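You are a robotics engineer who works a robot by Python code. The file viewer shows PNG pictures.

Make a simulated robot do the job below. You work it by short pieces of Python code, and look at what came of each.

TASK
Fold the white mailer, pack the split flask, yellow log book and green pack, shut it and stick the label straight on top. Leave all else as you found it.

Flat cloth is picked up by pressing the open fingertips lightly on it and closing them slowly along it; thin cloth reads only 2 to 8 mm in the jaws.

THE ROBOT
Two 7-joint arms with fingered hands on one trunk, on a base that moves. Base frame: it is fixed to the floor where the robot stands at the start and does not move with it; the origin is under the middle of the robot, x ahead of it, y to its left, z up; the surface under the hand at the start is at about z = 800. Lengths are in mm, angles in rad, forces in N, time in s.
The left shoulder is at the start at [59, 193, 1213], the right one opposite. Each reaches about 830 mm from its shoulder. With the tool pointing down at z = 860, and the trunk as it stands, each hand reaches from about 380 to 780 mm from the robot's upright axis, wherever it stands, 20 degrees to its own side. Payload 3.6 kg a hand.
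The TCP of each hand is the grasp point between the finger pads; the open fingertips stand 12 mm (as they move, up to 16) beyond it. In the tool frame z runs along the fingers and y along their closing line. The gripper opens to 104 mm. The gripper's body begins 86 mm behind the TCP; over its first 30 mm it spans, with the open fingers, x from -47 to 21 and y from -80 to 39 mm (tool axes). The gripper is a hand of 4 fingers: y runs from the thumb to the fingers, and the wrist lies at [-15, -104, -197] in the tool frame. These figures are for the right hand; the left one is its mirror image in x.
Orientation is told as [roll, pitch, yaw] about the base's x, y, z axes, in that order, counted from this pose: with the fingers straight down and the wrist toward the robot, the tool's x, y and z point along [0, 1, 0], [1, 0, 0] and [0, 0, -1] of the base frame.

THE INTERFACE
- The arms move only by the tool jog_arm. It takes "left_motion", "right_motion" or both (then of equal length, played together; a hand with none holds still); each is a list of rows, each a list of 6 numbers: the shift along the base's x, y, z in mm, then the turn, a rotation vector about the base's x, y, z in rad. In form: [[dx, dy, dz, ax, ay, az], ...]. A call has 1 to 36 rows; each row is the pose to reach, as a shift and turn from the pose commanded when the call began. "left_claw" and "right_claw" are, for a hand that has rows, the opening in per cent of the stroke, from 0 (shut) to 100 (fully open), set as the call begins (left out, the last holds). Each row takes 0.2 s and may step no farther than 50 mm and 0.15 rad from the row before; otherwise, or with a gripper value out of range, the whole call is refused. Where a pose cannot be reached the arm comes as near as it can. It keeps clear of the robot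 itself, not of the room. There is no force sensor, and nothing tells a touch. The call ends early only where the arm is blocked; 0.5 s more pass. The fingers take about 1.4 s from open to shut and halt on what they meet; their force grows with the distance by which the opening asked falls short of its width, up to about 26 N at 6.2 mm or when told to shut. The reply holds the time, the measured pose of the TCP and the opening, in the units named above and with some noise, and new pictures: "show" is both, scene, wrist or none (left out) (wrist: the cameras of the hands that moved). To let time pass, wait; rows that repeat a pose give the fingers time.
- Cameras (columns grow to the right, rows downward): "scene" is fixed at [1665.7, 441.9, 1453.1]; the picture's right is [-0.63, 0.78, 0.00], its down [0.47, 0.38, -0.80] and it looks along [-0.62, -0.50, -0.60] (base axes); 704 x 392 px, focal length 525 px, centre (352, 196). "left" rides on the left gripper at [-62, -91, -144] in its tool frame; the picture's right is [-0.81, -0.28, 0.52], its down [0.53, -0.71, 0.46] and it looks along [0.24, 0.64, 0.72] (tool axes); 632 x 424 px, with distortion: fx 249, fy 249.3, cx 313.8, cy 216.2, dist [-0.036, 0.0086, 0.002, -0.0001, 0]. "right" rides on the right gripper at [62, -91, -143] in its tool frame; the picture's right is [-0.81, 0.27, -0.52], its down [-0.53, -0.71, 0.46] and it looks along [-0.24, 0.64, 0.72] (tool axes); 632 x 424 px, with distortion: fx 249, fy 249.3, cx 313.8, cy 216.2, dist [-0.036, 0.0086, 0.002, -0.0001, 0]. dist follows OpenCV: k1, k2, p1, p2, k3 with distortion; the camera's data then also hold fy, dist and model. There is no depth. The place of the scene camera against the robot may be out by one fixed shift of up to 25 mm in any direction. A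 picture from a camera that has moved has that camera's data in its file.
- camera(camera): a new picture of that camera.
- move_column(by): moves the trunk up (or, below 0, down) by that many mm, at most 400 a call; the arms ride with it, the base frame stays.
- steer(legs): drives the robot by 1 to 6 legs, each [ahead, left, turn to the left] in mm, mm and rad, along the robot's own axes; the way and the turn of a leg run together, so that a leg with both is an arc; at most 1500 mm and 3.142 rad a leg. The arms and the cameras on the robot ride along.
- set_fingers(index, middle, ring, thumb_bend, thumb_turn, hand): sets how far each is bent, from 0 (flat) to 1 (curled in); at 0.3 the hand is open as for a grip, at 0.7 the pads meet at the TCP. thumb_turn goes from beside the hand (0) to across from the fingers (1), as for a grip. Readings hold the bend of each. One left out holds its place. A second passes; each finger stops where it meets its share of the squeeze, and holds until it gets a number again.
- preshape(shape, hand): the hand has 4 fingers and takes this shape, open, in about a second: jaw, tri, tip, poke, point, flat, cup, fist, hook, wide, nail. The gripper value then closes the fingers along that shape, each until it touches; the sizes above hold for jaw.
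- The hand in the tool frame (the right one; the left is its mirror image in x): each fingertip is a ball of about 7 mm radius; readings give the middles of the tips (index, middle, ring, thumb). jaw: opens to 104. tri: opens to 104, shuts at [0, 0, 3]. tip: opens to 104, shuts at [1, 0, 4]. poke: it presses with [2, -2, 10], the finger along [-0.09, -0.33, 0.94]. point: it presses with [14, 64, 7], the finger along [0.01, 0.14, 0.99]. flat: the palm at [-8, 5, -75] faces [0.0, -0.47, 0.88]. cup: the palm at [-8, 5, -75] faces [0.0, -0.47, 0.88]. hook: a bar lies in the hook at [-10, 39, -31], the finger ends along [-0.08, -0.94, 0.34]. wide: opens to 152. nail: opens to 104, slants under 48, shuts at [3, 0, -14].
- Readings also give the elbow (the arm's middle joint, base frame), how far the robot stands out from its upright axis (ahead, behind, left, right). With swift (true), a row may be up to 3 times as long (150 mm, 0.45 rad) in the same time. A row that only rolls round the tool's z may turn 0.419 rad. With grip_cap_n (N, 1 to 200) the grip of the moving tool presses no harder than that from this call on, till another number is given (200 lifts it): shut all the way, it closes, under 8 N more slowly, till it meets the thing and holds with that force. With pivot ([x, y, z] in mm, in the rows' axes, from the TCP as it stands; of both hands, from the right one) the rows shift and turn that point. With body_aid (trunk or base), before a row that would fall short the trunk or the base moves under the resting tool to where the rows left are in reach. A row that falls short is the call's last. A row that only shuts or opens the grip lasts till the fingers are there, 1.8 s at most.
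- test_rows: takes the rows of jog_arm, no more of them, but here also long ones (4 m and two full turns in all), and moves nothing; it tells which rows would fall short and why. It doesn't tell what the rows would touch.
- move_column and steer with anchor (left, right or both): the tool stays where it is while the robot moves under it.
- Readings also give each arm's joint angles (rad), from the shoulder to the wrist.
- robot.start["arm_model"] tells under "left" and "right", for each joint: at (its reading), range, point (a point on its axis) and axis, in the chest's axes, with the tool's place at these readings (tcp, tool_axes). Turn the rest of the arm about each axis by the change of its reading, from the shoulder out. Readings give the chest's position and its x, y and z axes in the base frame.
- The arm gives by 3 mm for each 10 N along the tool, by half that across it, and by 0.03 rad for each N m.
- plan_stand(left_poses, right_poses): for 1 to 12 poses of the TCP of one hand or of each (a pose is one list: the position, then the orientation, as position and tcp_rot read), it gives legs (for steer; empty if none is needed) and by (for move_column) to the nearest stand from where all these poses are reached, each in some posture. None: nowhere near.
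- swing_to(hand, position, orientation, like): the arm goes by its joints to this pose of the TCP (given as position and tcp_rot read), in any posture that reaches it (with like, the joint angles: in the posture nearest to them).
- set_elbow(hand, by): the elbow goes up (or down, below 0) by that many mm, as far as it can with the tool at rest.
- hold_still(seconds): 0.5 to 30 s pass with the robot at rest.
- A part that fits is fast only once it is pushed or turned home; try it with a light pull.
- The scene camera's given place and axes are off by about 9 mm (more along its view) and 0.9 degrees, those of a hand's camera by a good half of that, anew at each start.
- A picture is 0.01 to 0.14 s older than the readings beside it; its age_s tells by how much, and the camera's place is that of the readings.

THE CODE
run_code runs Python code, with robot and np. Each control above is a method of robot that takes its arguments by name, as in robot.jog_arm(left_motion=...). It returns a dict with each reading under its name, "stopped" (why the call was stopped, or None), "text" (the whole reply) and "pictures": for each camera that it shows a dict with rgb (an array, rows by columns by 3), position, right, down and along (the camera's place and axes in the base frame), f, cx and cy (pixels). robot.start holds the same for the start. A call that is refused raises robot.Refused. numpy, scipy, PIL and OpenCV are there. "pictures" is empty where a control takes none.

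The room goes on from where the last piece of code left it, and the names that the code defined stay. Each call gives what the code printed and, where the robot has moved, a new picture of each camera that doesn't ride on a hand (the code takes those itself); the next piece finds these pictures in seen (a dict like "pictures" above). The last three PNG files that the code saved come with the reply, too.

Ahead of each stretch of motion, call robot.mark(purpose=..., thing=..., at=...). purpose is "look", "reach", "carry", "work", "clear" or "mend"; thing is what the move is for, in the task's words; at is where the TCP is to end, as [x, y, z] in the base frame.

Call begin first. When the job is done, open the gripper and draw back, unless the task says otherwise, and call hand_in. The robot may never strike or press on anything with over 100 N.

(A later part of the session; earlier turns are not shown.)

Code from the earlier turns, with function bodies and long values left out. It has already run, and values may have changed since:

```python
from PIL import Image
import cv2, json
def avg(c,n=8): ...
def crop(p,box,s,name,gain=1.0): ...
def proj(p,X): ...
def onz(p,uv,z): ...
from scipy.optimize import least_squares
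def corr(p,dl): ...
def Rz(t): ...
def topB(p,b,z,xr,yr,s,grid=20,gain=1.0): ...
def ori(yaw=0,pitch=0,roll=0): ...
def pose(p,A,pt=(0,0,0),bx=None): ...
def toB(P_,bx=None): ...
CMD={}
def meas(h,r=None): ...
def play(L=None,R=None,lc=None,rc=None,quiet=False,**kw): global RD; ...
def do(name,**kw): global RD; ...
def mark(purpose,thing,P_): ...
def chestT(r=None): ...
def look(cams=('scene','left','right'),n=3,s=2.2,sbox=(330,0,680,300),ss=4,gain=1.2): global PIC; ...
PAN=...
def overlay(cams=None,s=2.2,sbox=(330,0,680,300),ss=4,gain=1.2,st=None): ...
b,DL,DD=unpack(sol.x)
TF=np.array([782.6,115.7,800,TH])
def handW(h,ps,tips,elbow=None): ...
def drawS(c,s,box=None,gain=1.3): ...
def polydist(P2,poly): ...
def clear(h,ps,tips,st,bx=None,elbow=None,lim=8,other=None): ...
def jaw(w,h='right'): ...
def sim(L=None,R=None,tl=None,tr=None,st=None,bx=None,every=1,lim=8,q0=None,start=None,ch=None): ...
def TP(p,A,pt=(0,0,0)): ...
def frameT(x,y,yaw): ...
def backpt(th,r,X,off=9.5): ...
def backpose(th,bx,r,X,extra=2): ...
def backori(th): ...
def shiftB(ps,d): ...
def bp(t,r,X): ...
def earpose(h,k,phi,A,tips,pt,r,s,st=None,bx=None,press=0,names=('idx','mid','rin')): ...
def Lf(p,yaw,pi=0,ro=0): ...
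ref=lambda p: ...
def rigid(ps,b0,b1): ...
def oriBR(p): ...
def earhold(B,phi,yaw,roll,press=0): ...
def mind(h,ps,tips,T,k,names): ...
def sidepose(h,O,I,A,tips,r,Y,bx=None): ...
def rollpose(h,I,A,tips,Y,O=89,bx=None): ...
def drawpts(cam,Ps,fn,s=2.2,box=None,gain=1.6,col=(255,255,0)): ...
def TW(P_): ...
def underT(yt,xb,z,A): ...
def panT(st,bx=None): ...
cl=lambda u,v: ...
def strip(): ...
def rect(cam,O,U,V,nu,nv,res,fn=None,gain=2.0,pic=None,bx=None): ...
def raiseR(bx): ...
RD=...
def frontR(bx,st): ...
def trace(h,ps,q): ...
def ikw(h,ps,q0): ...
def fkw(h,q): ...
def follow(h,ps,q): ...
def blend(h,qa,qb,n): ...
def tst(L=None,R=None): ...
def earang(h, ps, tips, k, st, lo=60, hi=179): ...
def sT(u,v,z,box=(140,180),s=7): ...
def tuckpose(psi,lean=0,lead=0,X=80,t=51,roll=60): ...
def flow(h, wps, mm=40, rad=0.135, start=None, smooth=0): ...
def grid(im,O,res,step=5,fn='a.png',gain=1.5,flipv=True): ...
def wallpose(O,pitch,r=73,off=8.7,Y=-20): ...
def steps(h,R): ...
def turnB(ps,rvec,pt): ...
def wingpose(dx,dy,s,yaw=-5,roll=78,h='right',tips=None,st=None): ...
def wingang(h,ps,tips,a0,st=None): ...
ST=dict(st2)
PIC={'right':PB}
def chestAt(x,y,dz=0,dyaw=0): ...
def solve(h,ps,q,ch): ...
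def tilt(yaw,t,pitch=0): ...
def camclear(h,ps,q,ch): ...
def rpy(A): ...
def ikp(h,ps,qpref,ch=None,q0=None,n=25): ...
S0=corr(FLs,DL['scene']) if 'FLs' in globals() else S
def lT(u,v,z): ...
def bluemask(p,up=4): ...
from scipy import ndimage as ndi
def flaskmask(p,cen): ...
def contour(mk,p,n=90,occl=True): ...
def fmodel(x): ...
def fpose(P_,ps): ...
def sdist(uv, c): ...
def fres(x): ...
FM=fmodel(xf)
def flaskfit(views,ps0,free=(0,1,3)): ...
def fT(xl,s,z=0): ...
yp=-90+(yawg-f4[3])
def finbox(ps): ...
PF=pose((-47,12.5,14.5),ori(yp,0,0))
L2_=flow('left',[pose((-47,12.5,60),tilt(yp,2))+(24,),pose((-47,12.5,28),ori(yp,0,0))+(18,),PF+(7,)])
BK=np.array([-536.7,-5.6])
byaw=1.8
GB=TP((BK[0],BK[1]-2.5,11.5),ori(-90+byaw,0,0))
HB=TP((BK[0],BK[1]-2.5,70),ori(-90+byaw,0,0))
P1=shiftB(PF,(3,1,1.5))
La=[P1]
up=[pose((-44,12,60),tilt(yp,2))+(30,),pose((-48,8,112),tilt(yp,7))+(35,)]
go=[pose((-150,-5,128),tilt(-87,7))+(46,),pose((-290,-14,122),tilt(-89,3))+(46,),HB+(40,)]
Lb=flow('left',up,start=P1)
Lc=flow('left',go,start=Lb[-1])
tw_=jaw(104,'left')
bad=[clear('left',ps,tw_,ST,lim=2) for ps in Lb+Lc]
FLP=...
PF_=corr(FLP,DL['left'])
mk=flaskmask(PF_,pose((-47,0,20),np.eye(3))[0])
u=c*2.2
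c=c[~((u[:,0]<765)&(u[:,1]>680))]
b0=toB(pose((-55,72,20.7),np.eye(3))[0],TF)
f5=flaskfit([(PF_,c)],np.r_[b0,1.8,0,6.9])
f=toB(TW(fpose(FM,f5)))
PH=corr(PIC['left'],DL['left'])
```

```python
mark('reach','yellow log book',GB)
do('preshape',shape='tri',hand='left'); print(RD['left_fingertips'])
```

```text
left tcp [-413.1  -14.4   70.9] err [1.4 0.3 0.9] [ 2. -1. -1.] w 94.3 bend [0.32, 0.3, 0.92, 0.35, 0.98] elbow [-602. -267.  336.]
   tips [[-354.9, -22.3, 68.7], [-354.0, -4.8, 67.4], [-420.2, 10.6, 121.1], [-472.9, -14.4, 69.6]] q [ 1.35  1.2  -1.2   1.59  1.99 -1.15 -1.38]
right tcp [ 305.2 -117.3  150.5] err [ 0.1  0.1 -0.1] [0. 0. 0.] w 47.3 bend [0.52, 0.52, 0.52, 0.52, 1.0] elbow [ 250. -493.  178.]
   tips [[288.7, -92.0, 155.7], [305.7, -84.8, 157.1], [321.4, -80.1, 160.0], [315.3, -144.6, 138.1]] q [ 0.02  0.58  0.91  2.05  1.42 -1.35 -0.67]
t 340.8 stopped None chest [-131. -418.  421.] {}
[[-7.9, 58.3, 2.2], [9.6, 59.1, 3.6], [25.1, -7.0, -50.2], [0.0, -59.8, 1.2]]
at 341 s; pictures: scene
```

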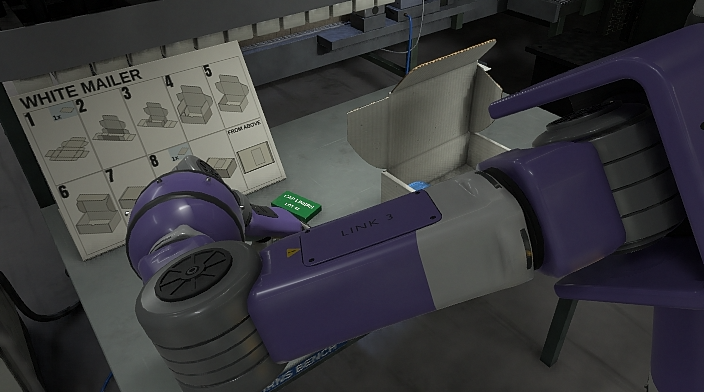

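```python
GB=TP((-535.8,-6.2,10.2),ori(-90+byaw,0,0))
L=flow('left',[shiftB(GB,(0,0,22))+(30,),GB+(9,)])
mark('reach','yellow log book',GB)
ok=play(L,lc=86); print(RD['left_fingertips'])
if ok:
    ok=play([CMD['left']],lc=0,grip_cap_n=15); print(RD['left_fingertips'])
    look(('left',),n=3)
```

```text
left tcp [-412.   -11.5   11.3] err [1.5 1.3 1.1] [ 2. -1. -1.] w 89.5 bend [0.36, 0.37, 0.95, 0.35, 0.98] elbow [-587. -261.  313.]
   tips [[-360.9, -20.1, 7.6], [-362.5, -3.1, 7.1], [-418.5, 13.3, 66.6], [-462.3, -11.2, 8.0]] q [ 1.25  1.11 -1.21  1.46  1.98 -1.08 -1.5 ]
right tcp [ 305.2 -117.5  150.5] err [ 0.1 -0.1 -0.1] [0. 0. 0.] w 47.3 bend [0.52, 0.52, 0.52, 0.52, 1.0] elbow [ 250. -493.  178.]
   tips [[288.8, -92.2, 155.7], [305.7, -85.0, 157.1], [321.5, -80.3, 160.0], [315.4, -144.8, 138.1]] q [ 0.02  0.58  0.91  2.05  1.42 -1.35 -0.67]
t 342.3 stopped None chest [-131. -418.  421.] {"left joints allow a turn about the tool's z of": [2.094, -0.698]}
[[-8.6, 51.2, 3.7], [8.4, 49.5, 4.3], [24.9, -6.4, -55.3], [0.2, -50.3, 3.3]]
left tcp [-411.9  -11.6   11.3] err [1.6 1.3 1.1] [ 2. -3. -1.] w 69.5 bend [0.43, 0.43, 0.96, 0.44, 0.99] elbow [-589. -261.  312.]
   tips [[-369.7, -21.3, 7.4], [-369.2, -3.4, 7.6], [-418.7, 13.8, 67.4], [-454.9, -11.7, 9.0]] q [ 1.25  1.11 -1.21  1.46  1.98 -1.08 -1.5 ]
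right tcp [ 305.2 -117.4  150.5] err [ 0.1  0.  -0.1] [0. 0. 0.] w 47.3 bend [0.52, 0.52, 0.52, 0.52, 1.0] elbow [ 250. -493.  178.]
   tips [[288.7, -92.1, 155.7], [305.7, -84.9, 157.1], [321.5, -80.2, 160.0], [315.4, -144.7, 138.1]] q [ 0.02  0.58  0.91  2.05  1.42 -1.35 -0.67]
t 343.6 stopped None chest [-131. -418.  421.] {"left joints allow a turn about the tool's z of": [2.094, -0.698]}
[[-9.7, 42.2, 4.0], [8.2, 42.7, 3.8], [25.5, -6.6, -56.1], [-0.2, -43.0, 2.2]]
at 344 s; pictures: scene, left.png
```

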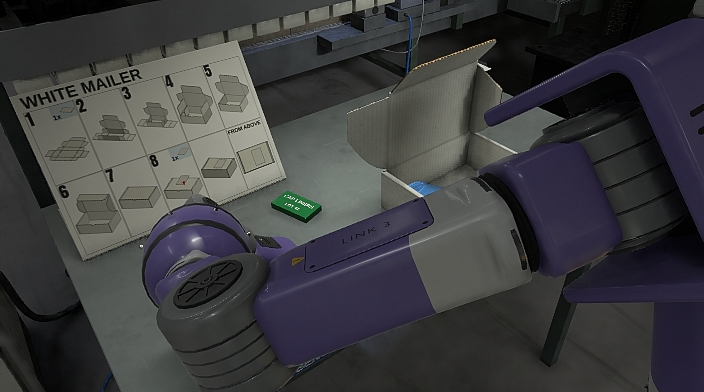

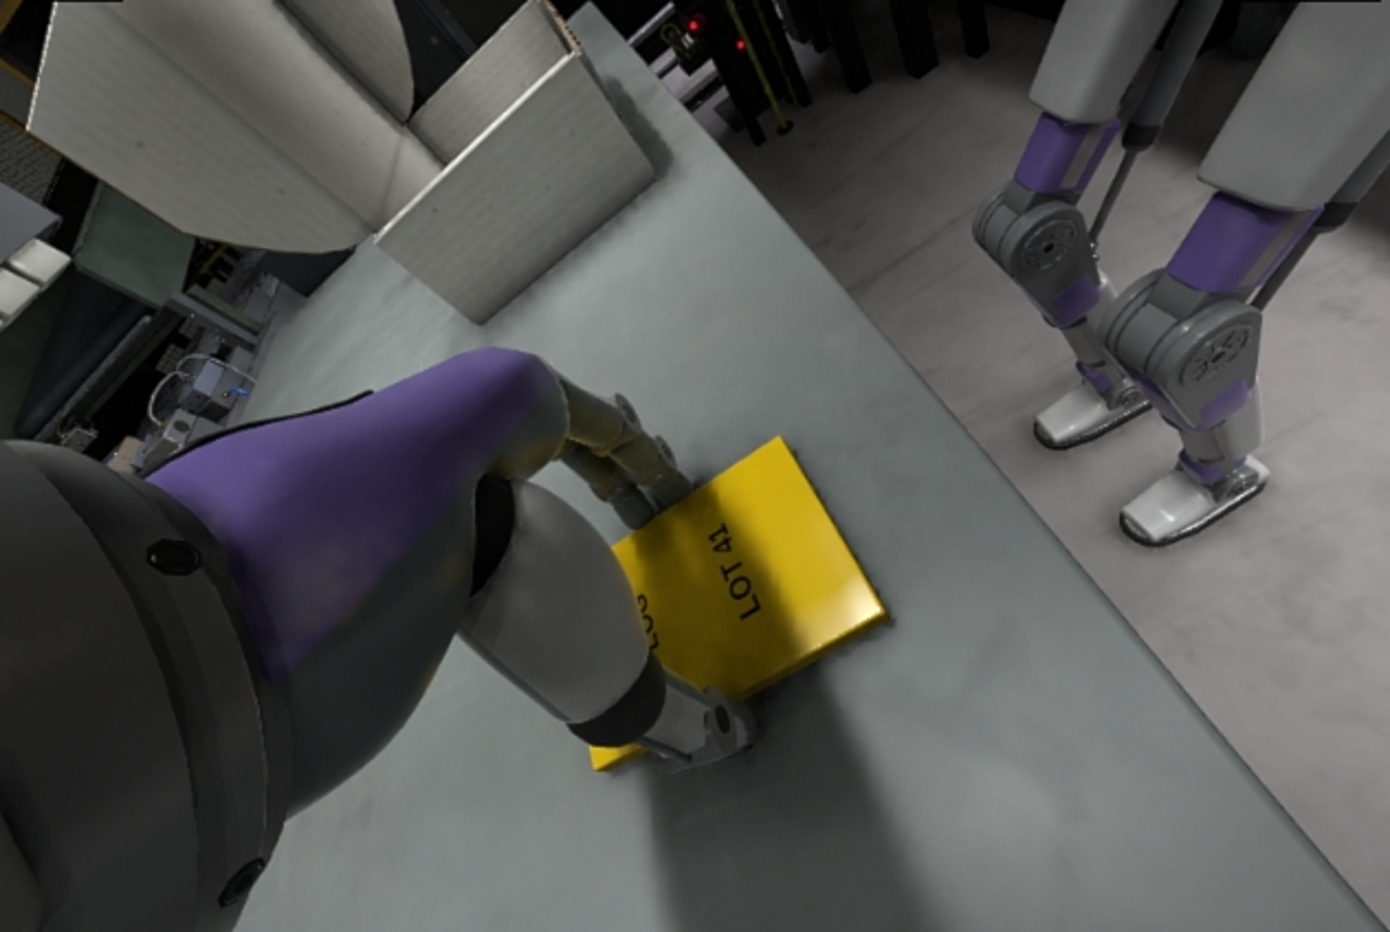

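```python
PB_=pose((63,0,13.5),ori(0,0,0))
mark('carry','yellow log book',PB_)
L=flow('left',[shiftB(GB,(0,0,8))+(4,),shiftB(GB,(0,0,24))+(8,)])
ok=play(L); print(RD['left_fingertips'])
look(('left',),n=3)
```

```text
left tcp [-413.2  -11.8   35. ] err [0.3 1.  0.8] [ 2. -1. -1.] w 68.0 bend [0.43, 0.43, 1.0, 0.45, 0.99] elbow [-593. -261.  323.]
   tips [[-371.0, -20.2, 30.8], [-370.5, -3.6, 31.3], [-418.3, 12.6, 99.9], [-454.9, -11.5, 32.2]] q [ 1.28  1.14 -1.19  1.51  1.98 -1.11 -1.45]
right tcp [ 305.2 -117.3  150.5] err [ 0.1  0.1 -0.1] [0. 0. 0.] w 47.3 bend [0.52, 0.52, 0.52, 0.52, 1.0] elbow [ 250. -493.  178.]
   tips [[288.7, -92.0, 155.7], [305.7, -84.8, 157.1], [321.4, -80.1, 160.0], [315.3, -144.6, 138.1]] q [ 0.02  0.58  0.91  2.05  1.42 -1.35 -0.67]
t 344.9 stopped None chest [-131. -418.  421.] {"left joints allow a turn about the tool's z of": [2.094, -0.698]}
[[-8.4, 42.2, 4.2], [8.2, 42.7, 3.8], [24.6, -5.0, -64.9], [0.3, -41.7, 2.8]]
at 345 s; pictures: scene, left.png
```

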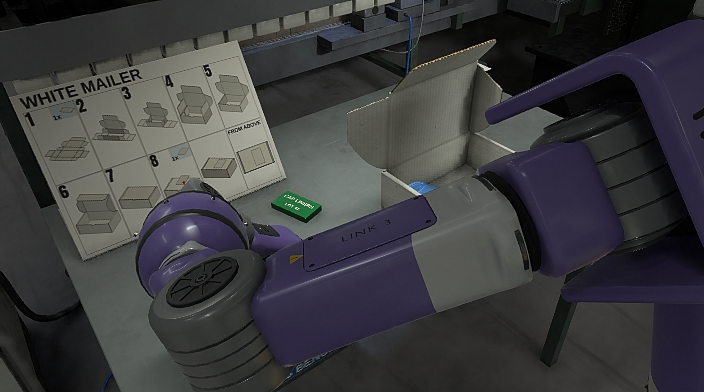

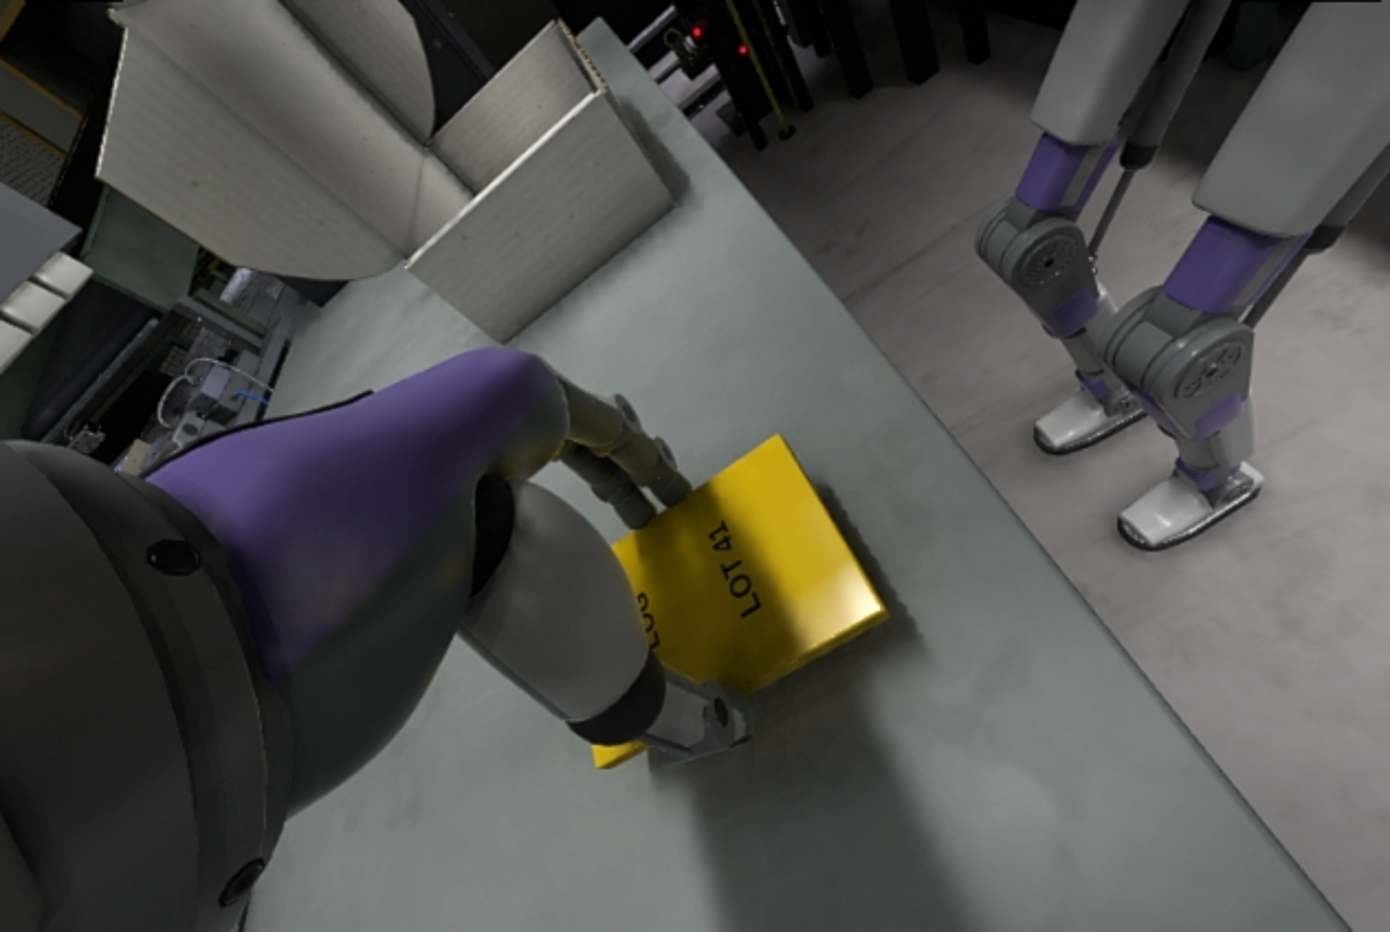

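```python
PH=corr(PIC['left'],DL['left']); m=meas('left')
bt=np.array([(onz(PH,np.array(uv)/2.2,m[0][2]-5)-m[0])@m[1] for uv in ((778,433),(886,607),(597,762))]); print(bt.round(1))
BT=np.array([[x,y,z] for x in (-52,0,52.5) for y in (-37.5,37.5) for z in (5,11.3)])
def objclear(Pt,ps,st=None,lim=10):
    Pw=Pt@ps[1].T+ps[0]; T=panT(st or ST); out={}
    for k,v in PAN.items():
        if k[0]=='G': continue
        l=(Pw-T[k][1])@T[k][0]; d=np.hypot(polydist(l[:,:2],v[3]),l[:,2]+1.2)-1.2
        if d.min()<lim: out[k]=round(d.min())
    return out
BT=np.array([[x,y,z] for x in np.linspace(-52,52.5,8) for y in np.linspace(-37.5,37.5,6) for z in (5,11.3)])
wps=[TP((-510,-8,85),ori(-82,0,0))+(22,),pose((-270,-20,125),ori(-58,0,0))+(34,),pose((-120,-22,122),ori(-30,0,0))+(34,),pose((20,-14,116),ori(-4,0,0))+(32,),pose((58,-4,98),ori(0,0,0))+(20,),pose((62,-1,70),ori(0,0,0))+(16,)]
L1=flow('left',wps,rad=0.1); L2_=flow('left',[pose((63,0,26),ori(0,0,0))+(16,),PB_+(6,)],start=L1[-1])
print(len(L1),len(L2_),steps('left',L1+L2_),tst(L1+L2_))
q=sim(L=L1+L2_,lim=14)
print(q)
for i,ps in enumerate(L1+L2_): print(i,objclear(BT,ps,lim=16),end='; ')
```

```text
[[-52.2  39.7   4.9]
 [-53.9 -34.3   4.9]
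 [ 50.7 -34.2   5.1]]
21 5 [30.12  0.1 ] every row is in reach
0  L q4=1.6 q6=-1.1 {}
1  L q4=1.7 q6=-1.1 {}
2  L q4=1.7 q6=-1.0 {}
3  L q4=1.8 q6=-1.0 {}
4  L q4=1.9 q6=-0.9 {}
5  L q4=2.0 q6=-0.9 {}
6  L q4=2.1 q6=-0.9 {}
7  L q4=2.2 q6=-0.9 {}
8  L q4=2.2 q6=-1.0 {}
9  L q4=2.2 q6=-1.1 {}
10  L q4=2.2 q6=-1.2 {}
11  L q4=2.2 q6=-1.4 {}
12  L q4=2.1 q6=-1.5 {}
13  L q4=2.1 q6=-1.6 {}
14  L q4=2.0 q6=-1.7 {}
15  L q4=1.9 q6=-1.7 {}
16  L q4=1.7 q6=-1.8 {}
17  L q4=1.6 q6=-1.7 {}
18  L q4=1.5 q6=-1.7 {}
19  L q4=1.5 q6=-1.7 {}
20  L q4=1.4 q6=-1.6 {}
21  L q4=1.4 q6=-1.6 {}
22  L q4=1.4 q6=-1.6 {B: mid2:14i}
23  L q4=1.3 q6=-1.5 {base: th6:9i, B: mid2:13i, table: th6:12}
24  L q4=1.3 q6=-1.5 {base: th6:3i, B: mid2:13i, table: th6:6}
25  L q4=1.3 q6=-1.5 {base: th6:-2i, B: mid2:13i, table: th6:0}
{'left': array([ 1.33, -0.16, -1.49,  1.31,  0.24, -1.51,  1.49]), 'right': array([ 0.02,  0.58,  0.91,  2.06,  1.42, -1.35, -0.67])}
0 {}; 1 {}; 2 {}; 3 {}; 4 {}; 5 {}; 6 {}; 7 {}; 8 {}; 9 {}; 10 {}; 11 {}; 12 {}; 13 {}; 14 {}; 15 {}; 16 {}; 17 {}; 18 {'EFr': 16, 'Ir': 13}; 19 {'EBr': 10, 'EFr': 10, 'Or': 13, 'Ir': 8}; 20 {'EBr': 8, 'EFr': 8, 'Or': 11, 'Ir': 5}; 21 {'EBr': 8, 'EFr': 8, 'Or': 11, 'Ir': 5}; 22 {'EBr': 7, 'EFr': 7, 'Or': 10, 'Ir': 5}; 23 {'base': 11, 'EBr': 7, 'EFr': 7, 'Or': 10, 'Ir': 4}; 24 {'base': 6, 'EBr': 7, 'EFr': 7, 'Or': 10, 'Ir': 4}; 25 {'base': 0, 'EBr': 7, 'EFr': 7, 'Or': 10, 'Ir': 4};
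at 345 s; pictures: scene
```

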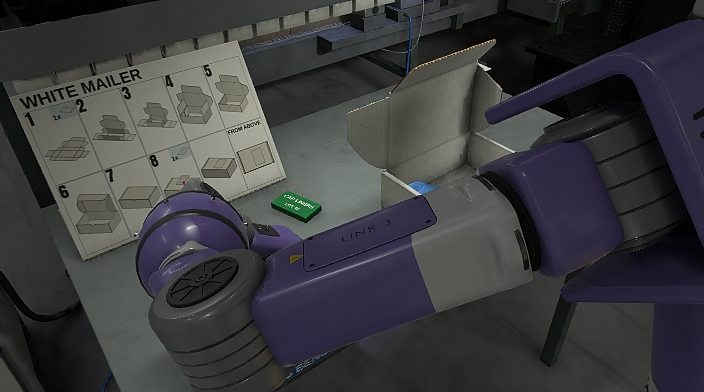

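```python
PB_=pose((61.5,-3,13.3),ori(0,0,0))
wps=[TP((-510,-8,85),ori(-82,0,0))+(22,),pose((-270,-20,125),ori(-58,0,0))+(34,),pose((-120,-22,122),ori(-30,0,0))+(34,),pose((16,-14,116),ori(-4,0,0))+(32,),pose((52,-5,98),ori(0,0,0))+(22,),pose((59,-3,55),ori(0,0,0))+(20,)]
L1=flow('left',wps,rad=0.1); print(tst(L1))
mark('carry','yellow log book',PB_)
ok=play(L1); print(RD['left_fingertips'])
look(('left','right'),n=3); overlay()
```

```text
every row is in reach
left tcp [59.8 -3.  55.9] err [0.8 0.  0.9] [ 2. -1. -5.] w 0.0 bend [0.7, 0.71, 1.0, 0.7, 1.0] elbow [-246. -133.  262.]
   tips [[68.8, -0.6, 52.1], [50.2, 0.6, 52.9], [34.5, -8.5, 121.3], [60.1, -5.6, 53.9]] q [ 1.47 -0.14 -1.54  1.42  0.39 -1.59  1.56]
right tcp [ 305.2 -117.4  150.6] err [0.1 0.  0. ] [0. 0. 0.] w 47.3 bend [0.52, 0.52, 0.52, 0.52, 1.0] elbow [ 249. -491.  176.]
   tips [[288.7, -92.1, 155.8], [305.7, -84.9, 157.2], [321.5, -80.2, 160.1], [315.4, -144.7, 138.2]] q [ 0.02  0.58  0.91  2.05  1.42 -1.35 -0.67]
t 349.6 stopped None chest [-131. -418.  421.] {"left joints allow a turn about the tool's z of": [2.269, -0.698]}
[[-9.0, 2.4, 3.8], [9.6, 3.5, 3.0], [25.2, -5.5, -65.4], [-0.3, -2.6, 2.0]]
at 350 s; pictures: scene, left.png, right.png
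```

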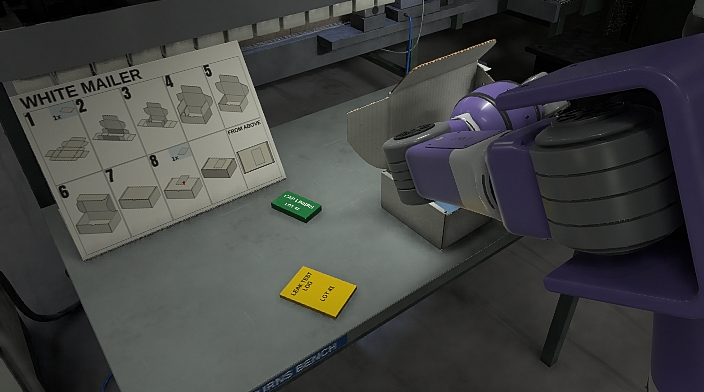

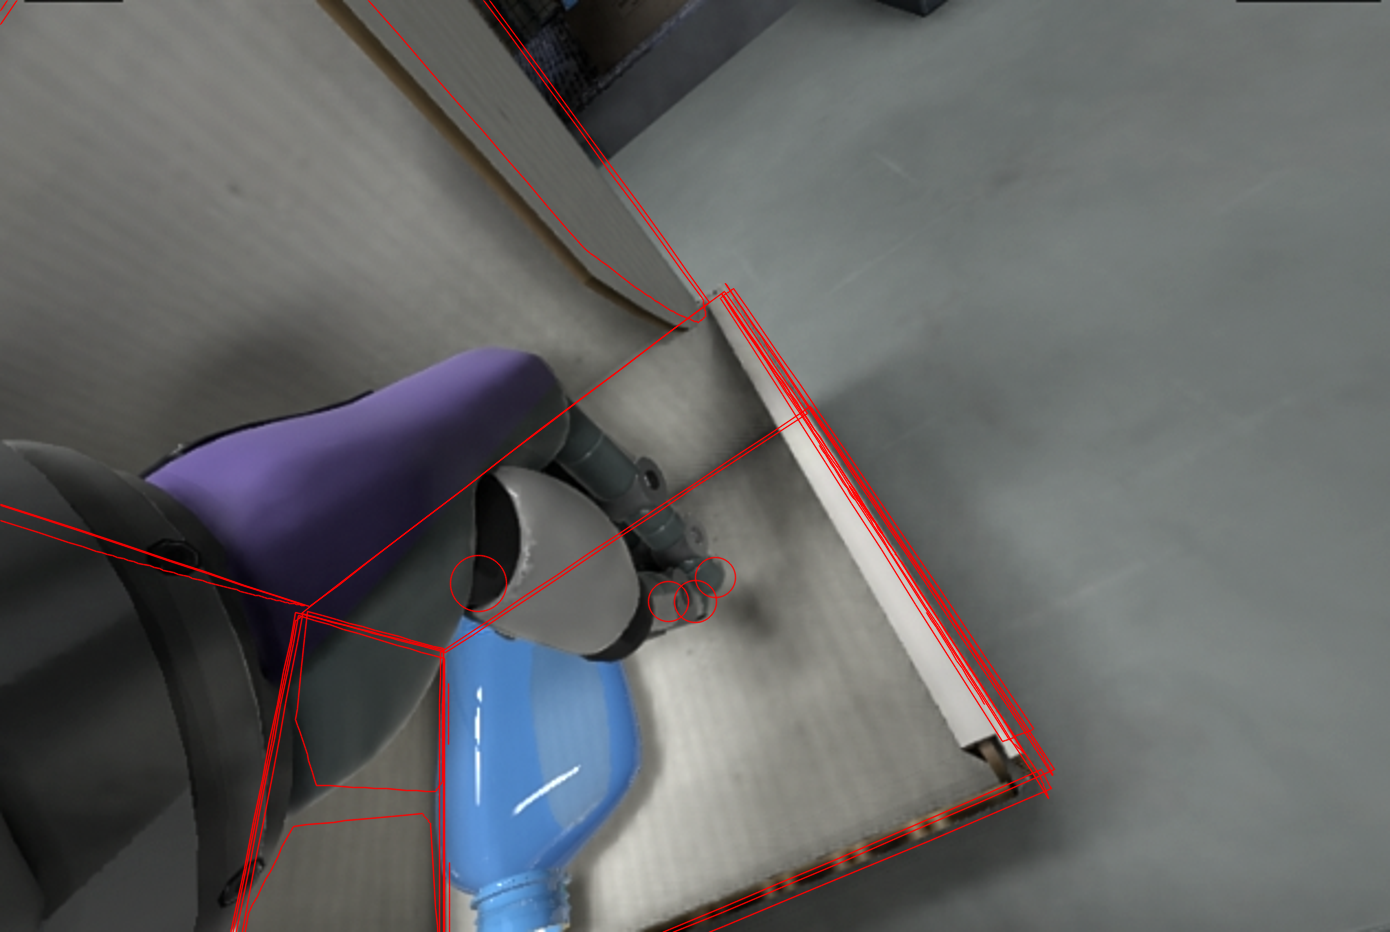

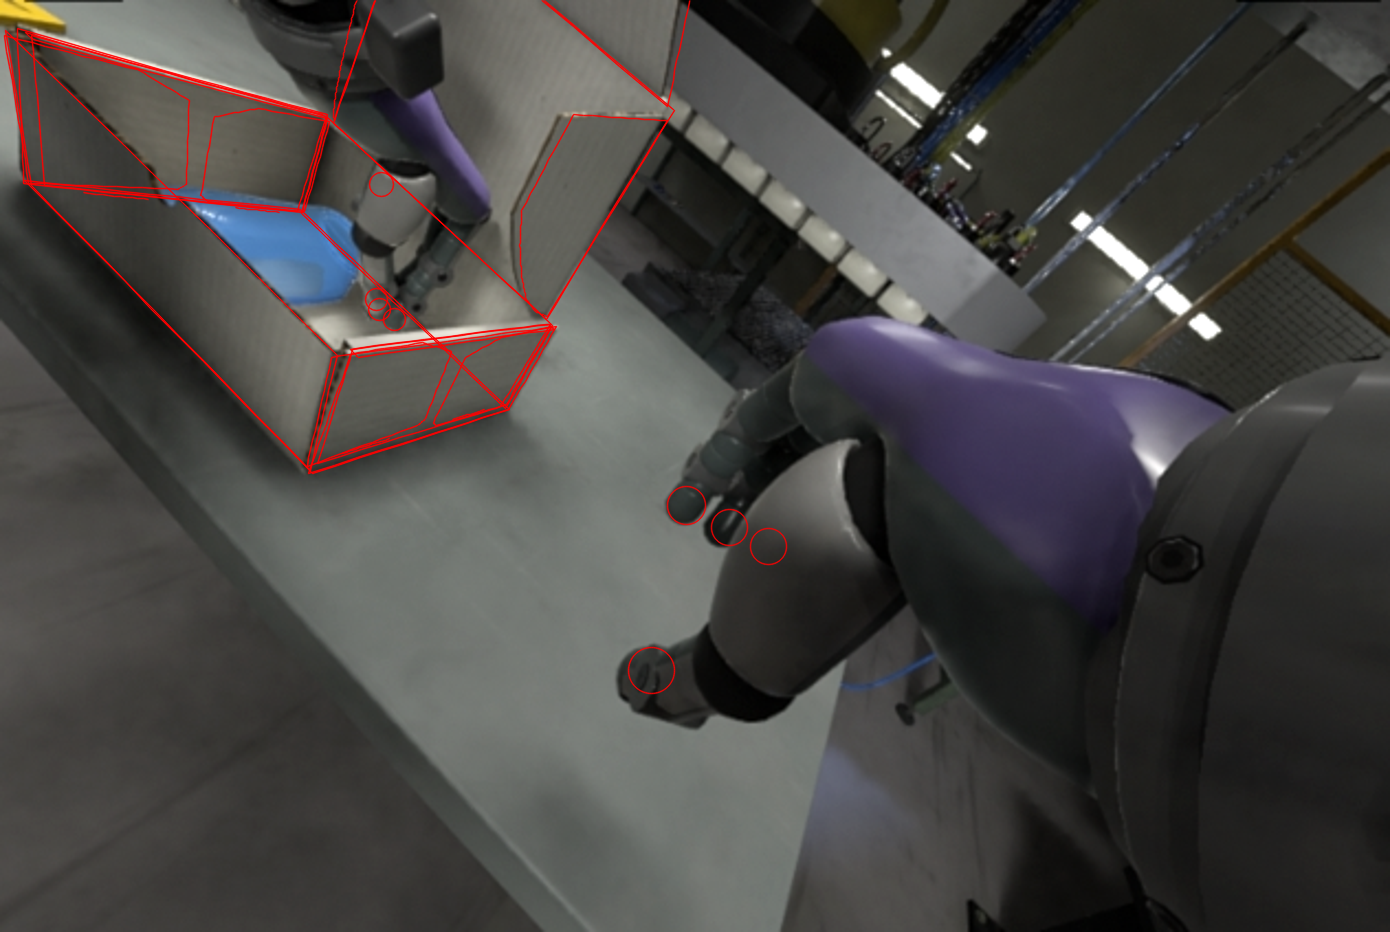

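```python
print(RD['time'], toB(CMD['left'][0]).round(1))
SP=avg('scene',16); S=corr(SP,DL['scene'])
crop(SP,(240,170,440,370),6,'a.png',1.1)
def rectfit(p,mask,z,dims,init,h):
    cs,_=cv2.findContours(mask.astype(np.uint8),cv2.RETR_EXTERNAL,cv2.CHAIN_APPROX_NONE); c=max(cs,key=len)[:,0]; c=(c[::6]+0.5)/4
    def cor(x): return np.array([[a*dims[0]/2,b*dims[1]/2,0] for a,b in((-1,-1),(1,-1),(1,1),(-1,1))])@Rz(np.radians(x[2])).T+[x[0],x[1],0]
    def f(x):
        P_=np.vstack([cor(x)+[0,0,z],cor(x)+[0,0,z-h]]); uv=proj(p,TW(P_)); from scipy.spatial import ConvexHull
        E=ConvexHull(uv).equations; return (c@E[:,:2].T+E[:,2]).max(1)-x[3]
    s_=least_squares(f,np.r_[init,0.],loss='soft_l1',f_scale=0.5); print(s_.x.round(1),np.sqrt(np.mean(s_.fun**2)).round(2)); return s_.x[:3],cor(s_.x)
def colmask(p,kind):
    a=cv2.resize(p['rgb'].astype(np.float32),None,fx=4,fy=4,interpolation=cv2.INTER_CUBIC); t=a.sum(-1)+30
    m=((a[...,0]+a[...,1])/2-a[...,2])/t>0.16 if kind=='y' else (a[...,1]-(a[...,0]+a[...,2])/2)/t>0.16
    if kind=='y': m&=a[...,0]>a[...,1]*0.9
    else: m&=a[...,1]>a[...,0]*1.5
    return m
def blob(m,uv):
    lab,n=ndi.label(ndi.binary_closing(m,iterations=2)); u=(np.array(uv)*4).astype(int); sub=lab[u[1]-40:u[1]+40,u[0]-40:u[0]+40]; return ndi.binary_fill_holes(lab==np.bincount(sub[sub>0]).argmax())
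print([toB(onz(S,uv,806.3),TF).round(0).tolist() for uv in ((279,294),(305,266),(357,285),(335,315))])
b0_,_=rectfit(S0,blob(colmask(S0,'y'),(287,304)),6.3,(74.5,104.5),(-536,-6,2),6.3)
bk2,bc=rectfit(S,blob(colmask(S,'y'),(318,292)),6.3,(74.5,104.5),(-490,-5,35),6.3); print(bc.round(1))
gp,gc=rectfit(S,blob(colmask(S,'g'),(296,205)),12,(49,90),(-390,198,17),12)
Image.fromarray(topB(S,TF,6.3,(-620,-320),(-150,100),3.5,20,1.1)).save('b.png')
```

```text
349.6 [59. -3. 55.]
[[-538.0, 18.0, 6.0], [-468.0, 47.0, 6.0], [-424.0, -44.0, 6.0], [-491.0, -74.0, 6.0]]
[-538.    -4.     2.2    0.1] 0.19
[-481.3  -13.8   25.6   -0. ] 0.21
[[-492.3  -77.     0. ]
 [-425.1  -44.8    0. ]
 [-470.2   49.4    0. ]
 [-537.4   17.3    0. ]]
[-389.8  200.4   18.    -0.4] 0.22
at 350 s; pictures: a.png, b.png
```

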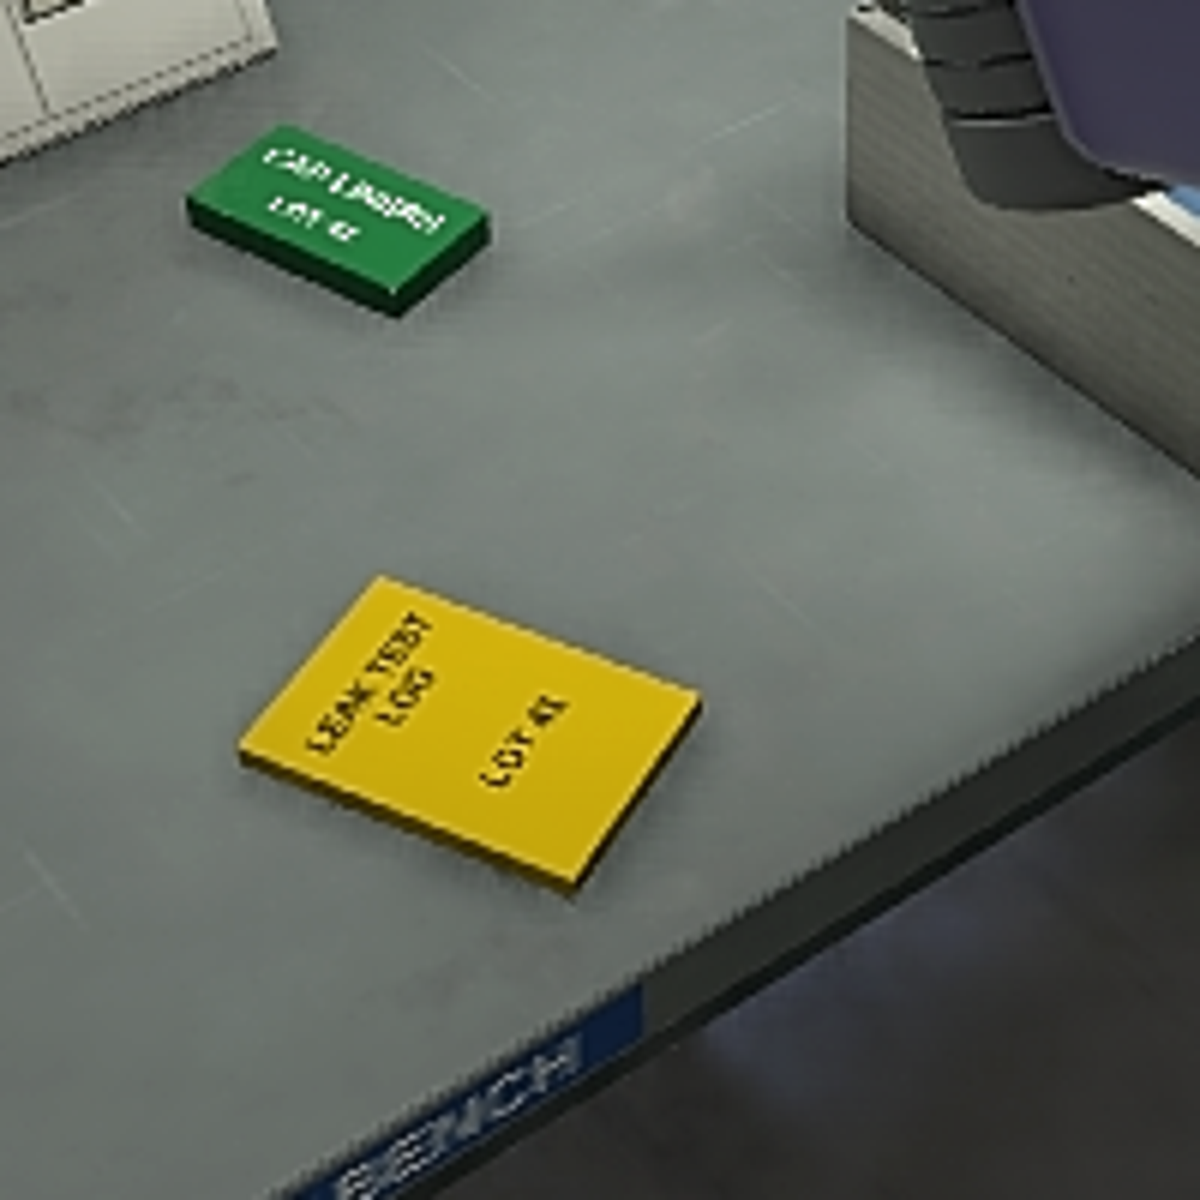

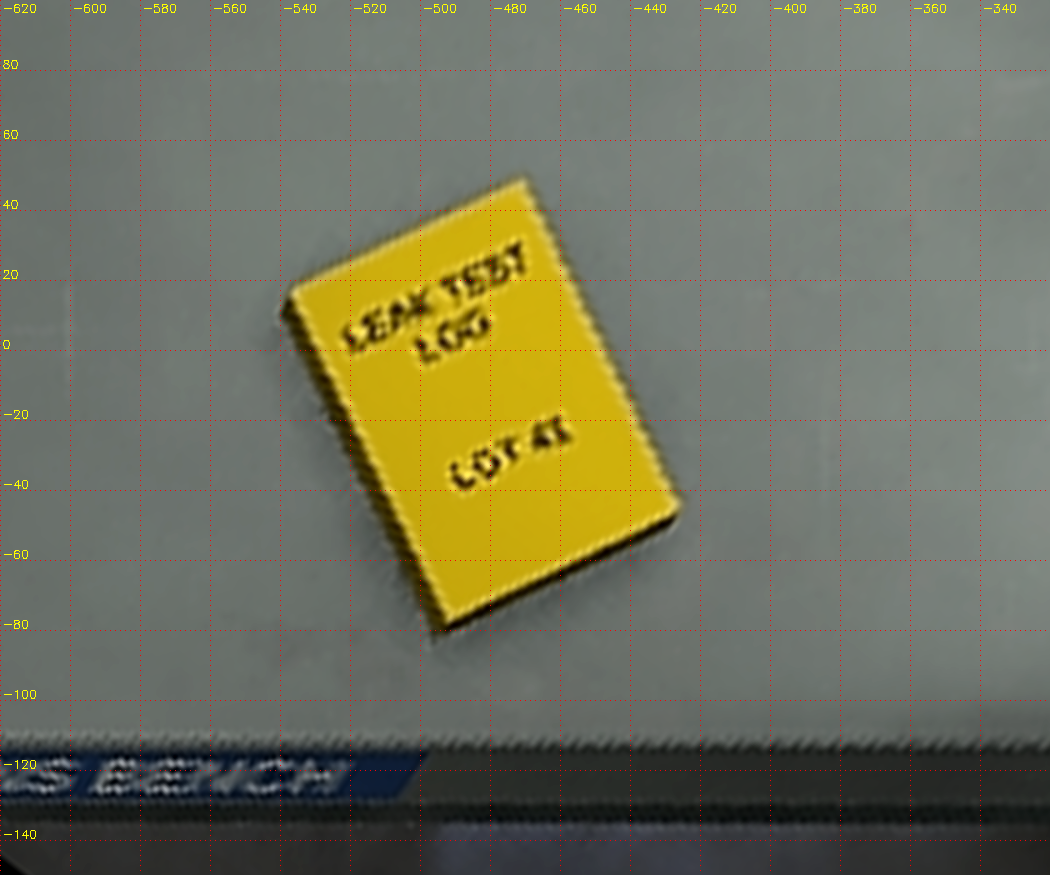

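```python
bcen=np.array([-478.6,-15.3]); by_=25.6
def bookgrip(c,yaw,off,z): 
    a=np.radians(yaw); return TP((c[0]+off*np.sin(a),c[1]-off*np.cos(a),z),ori(-90+yaw,1,0))
GB=bookgrip(bcen,by_,28,10.3); HB=bookgrip(bcen,by_,28,55)
wps=[pose((50,-8,104),ori(-3,0,0))+(35,),pose((-10,-18,122),ori(-10,0,0))+(45,),pose((-150,-35,120),ori(-32,0,0))+(46,),pose((-280,-48,100),ori(-56,0,0))+(46,),HB+(40,)]
L=flow('left',wps); print(len(L),steps('left',L))
GE=TP((-480,-127,11),ori(-90,1,0))
Ls=flow('left',[GE+(25,)],start=GB,rad=0.08)
print(tst(L+[GB]+Ls))
ttri=np.array([[-8.6,51.2,3.7],[8.4,49.5,4.3],[24.9,-6.4,-55.3],[0.2,-50.3,3.3]])
q=sim(L=L+[GB]+Ls,tl=ttri,lim=12); print(q['left'].round(2),camclear('left',GE,q['left'],chestT())[0])
bad=[clear('left',ps,ttri,ST,lim=5) for ps in L]
if not any(bad):
    mark('mend','yellow log book',GB)
    ok=play(L,lc=88)
    look(('left',),n=4)
    PH=corr(PIC['left'],DL['left'])
```

```text
11 [45.97  0.14]
every row is in reach
0  L q4=1.5 q6=-1.7 {}
1  L q4=1.7 q6=-1.7 {}
2  L q4=1.9 q6=-1.7 {}
3  L q4=2.1 q6=-1.6 {}
4  L q4=2.2 q6=-1.4 {}
5  L q4=2.3 q6=-1.2 {}
6  L q4=2.3 q6=-1.1 {}
7  L q4=2.3 q6=-0.9 {}
8  L q4=2.2 q6=-0.7 {}
9  L q4=2.1 q6=-0.6 {}
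10  L q4=2.0 q6=-0.6 {}
11  L q4=1.9 q6=-0.5 {table: th6:-5}
12  L q4=1.9 q6=-0.5 {table: th6:-4}
13  L q4=1.9 q6=-0.6 {table: th6:-4}
14  L q4=1.9 q6=-0.6 {table: th6:-4}
15  L q4=2.0 q6=-0.6 {table: th6:-4}
16  L q4=2.0 q6=-0.7 {table: mid6:-0}
17  L q4=2.0 q6=-0.7 {table: mid6:5}
[ 1.41  1.37 -1.64  1.99  1.92 -0.71 -1.34] 25
left tcp [-346.8  -50.7   55.2] err [-1.4 -1.5  0.2] [ 6. -8.  1.] w 92.6 bend [0.35, 0.35, 0.95, 0.33, 0.98] elbow [-617. -290.  366.]
   tips [[-294.9, -37.0, 53.0], [-302.4, -21.2, 52.4], [-363.9, -31.4, 110.5], [-395.9, -73.4, 51.1]] q [ 1.56  1.32 -1.63  2.    1.68 -0.59 -0.67]
right tcp [ 305.3 -117.4  150.4] err [ 0.2  0.  -0.2] [0. 0. 0.] w 47.3 bend [0.52, 0.52, 0.52, 0.52, 1.0] elbow [ 249. -491.  176.]
   tips [[288.8, -92.1, 155.6], [305.8, -84.9, 157.0], [321.6, -80.2, 159.9], [315.5, -144.7, 138.0]] q [ 0.02  0.58  0.92  2.05  1.43 -1.35 -0.67]
t 352.4 stopped None chest [-132. -418.  420.] {"left joints allow a turn about the tool's z of": [2.967, -0.175]}
at 352 s; pictures: scene, left.png
```

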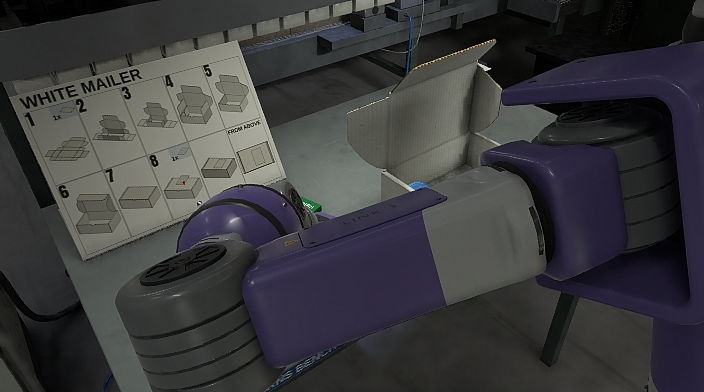

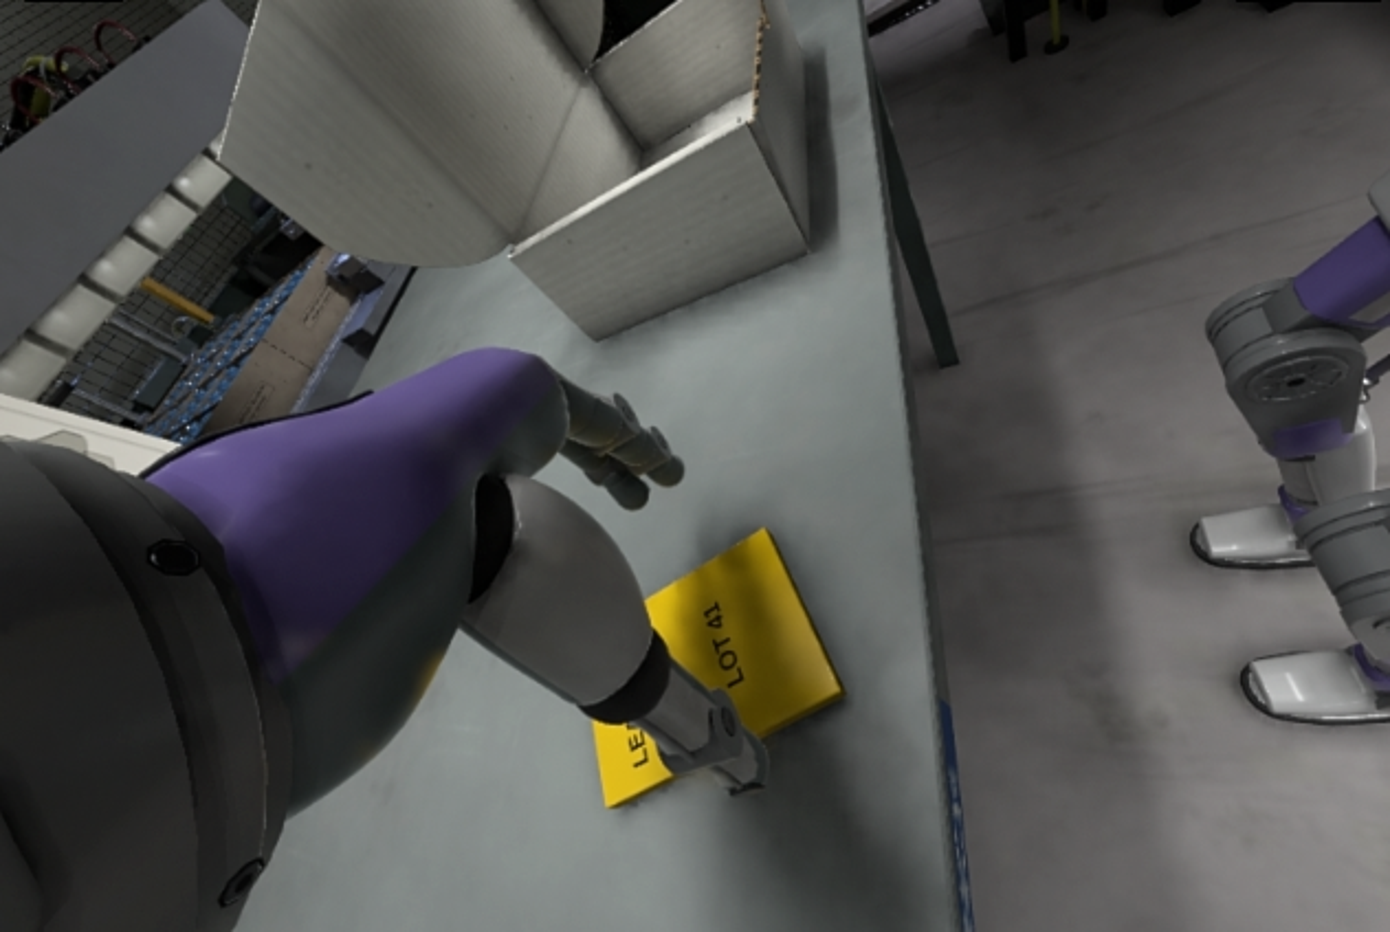

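```python
look(('left',),n=4); PH=corr(PIC['left'],DL['left'])
Image.fromarray(topB(PH,TF,6.3,(-560,-380),(-130,70),5,10,1.3)).save('a.png')
print([toB(onz(PH,np.array(uv)/2.2,806.3),TF).round(1).tolist() for uv in ((765,527),(842,692),(607,805))])
print([toB(onz(PH,np.array(uv)/2.2,800),TF).round(1).tolist() for uv in ((890,240),(912,460),(930,630),(955,900))])
```

```text
[[-425.1, -46.1, 6.3], [-492.0, -78.0, 6.3], [-535.6, 17.0, 6.3]]
[[-264.8, -109.6, 0.0], [-401.7, -107.6, 0.0], [-470.4, -107.5, 0.0], [-546.1, -107.0, 0.0]]
at 352 s; pictures: left.png, a.png
```

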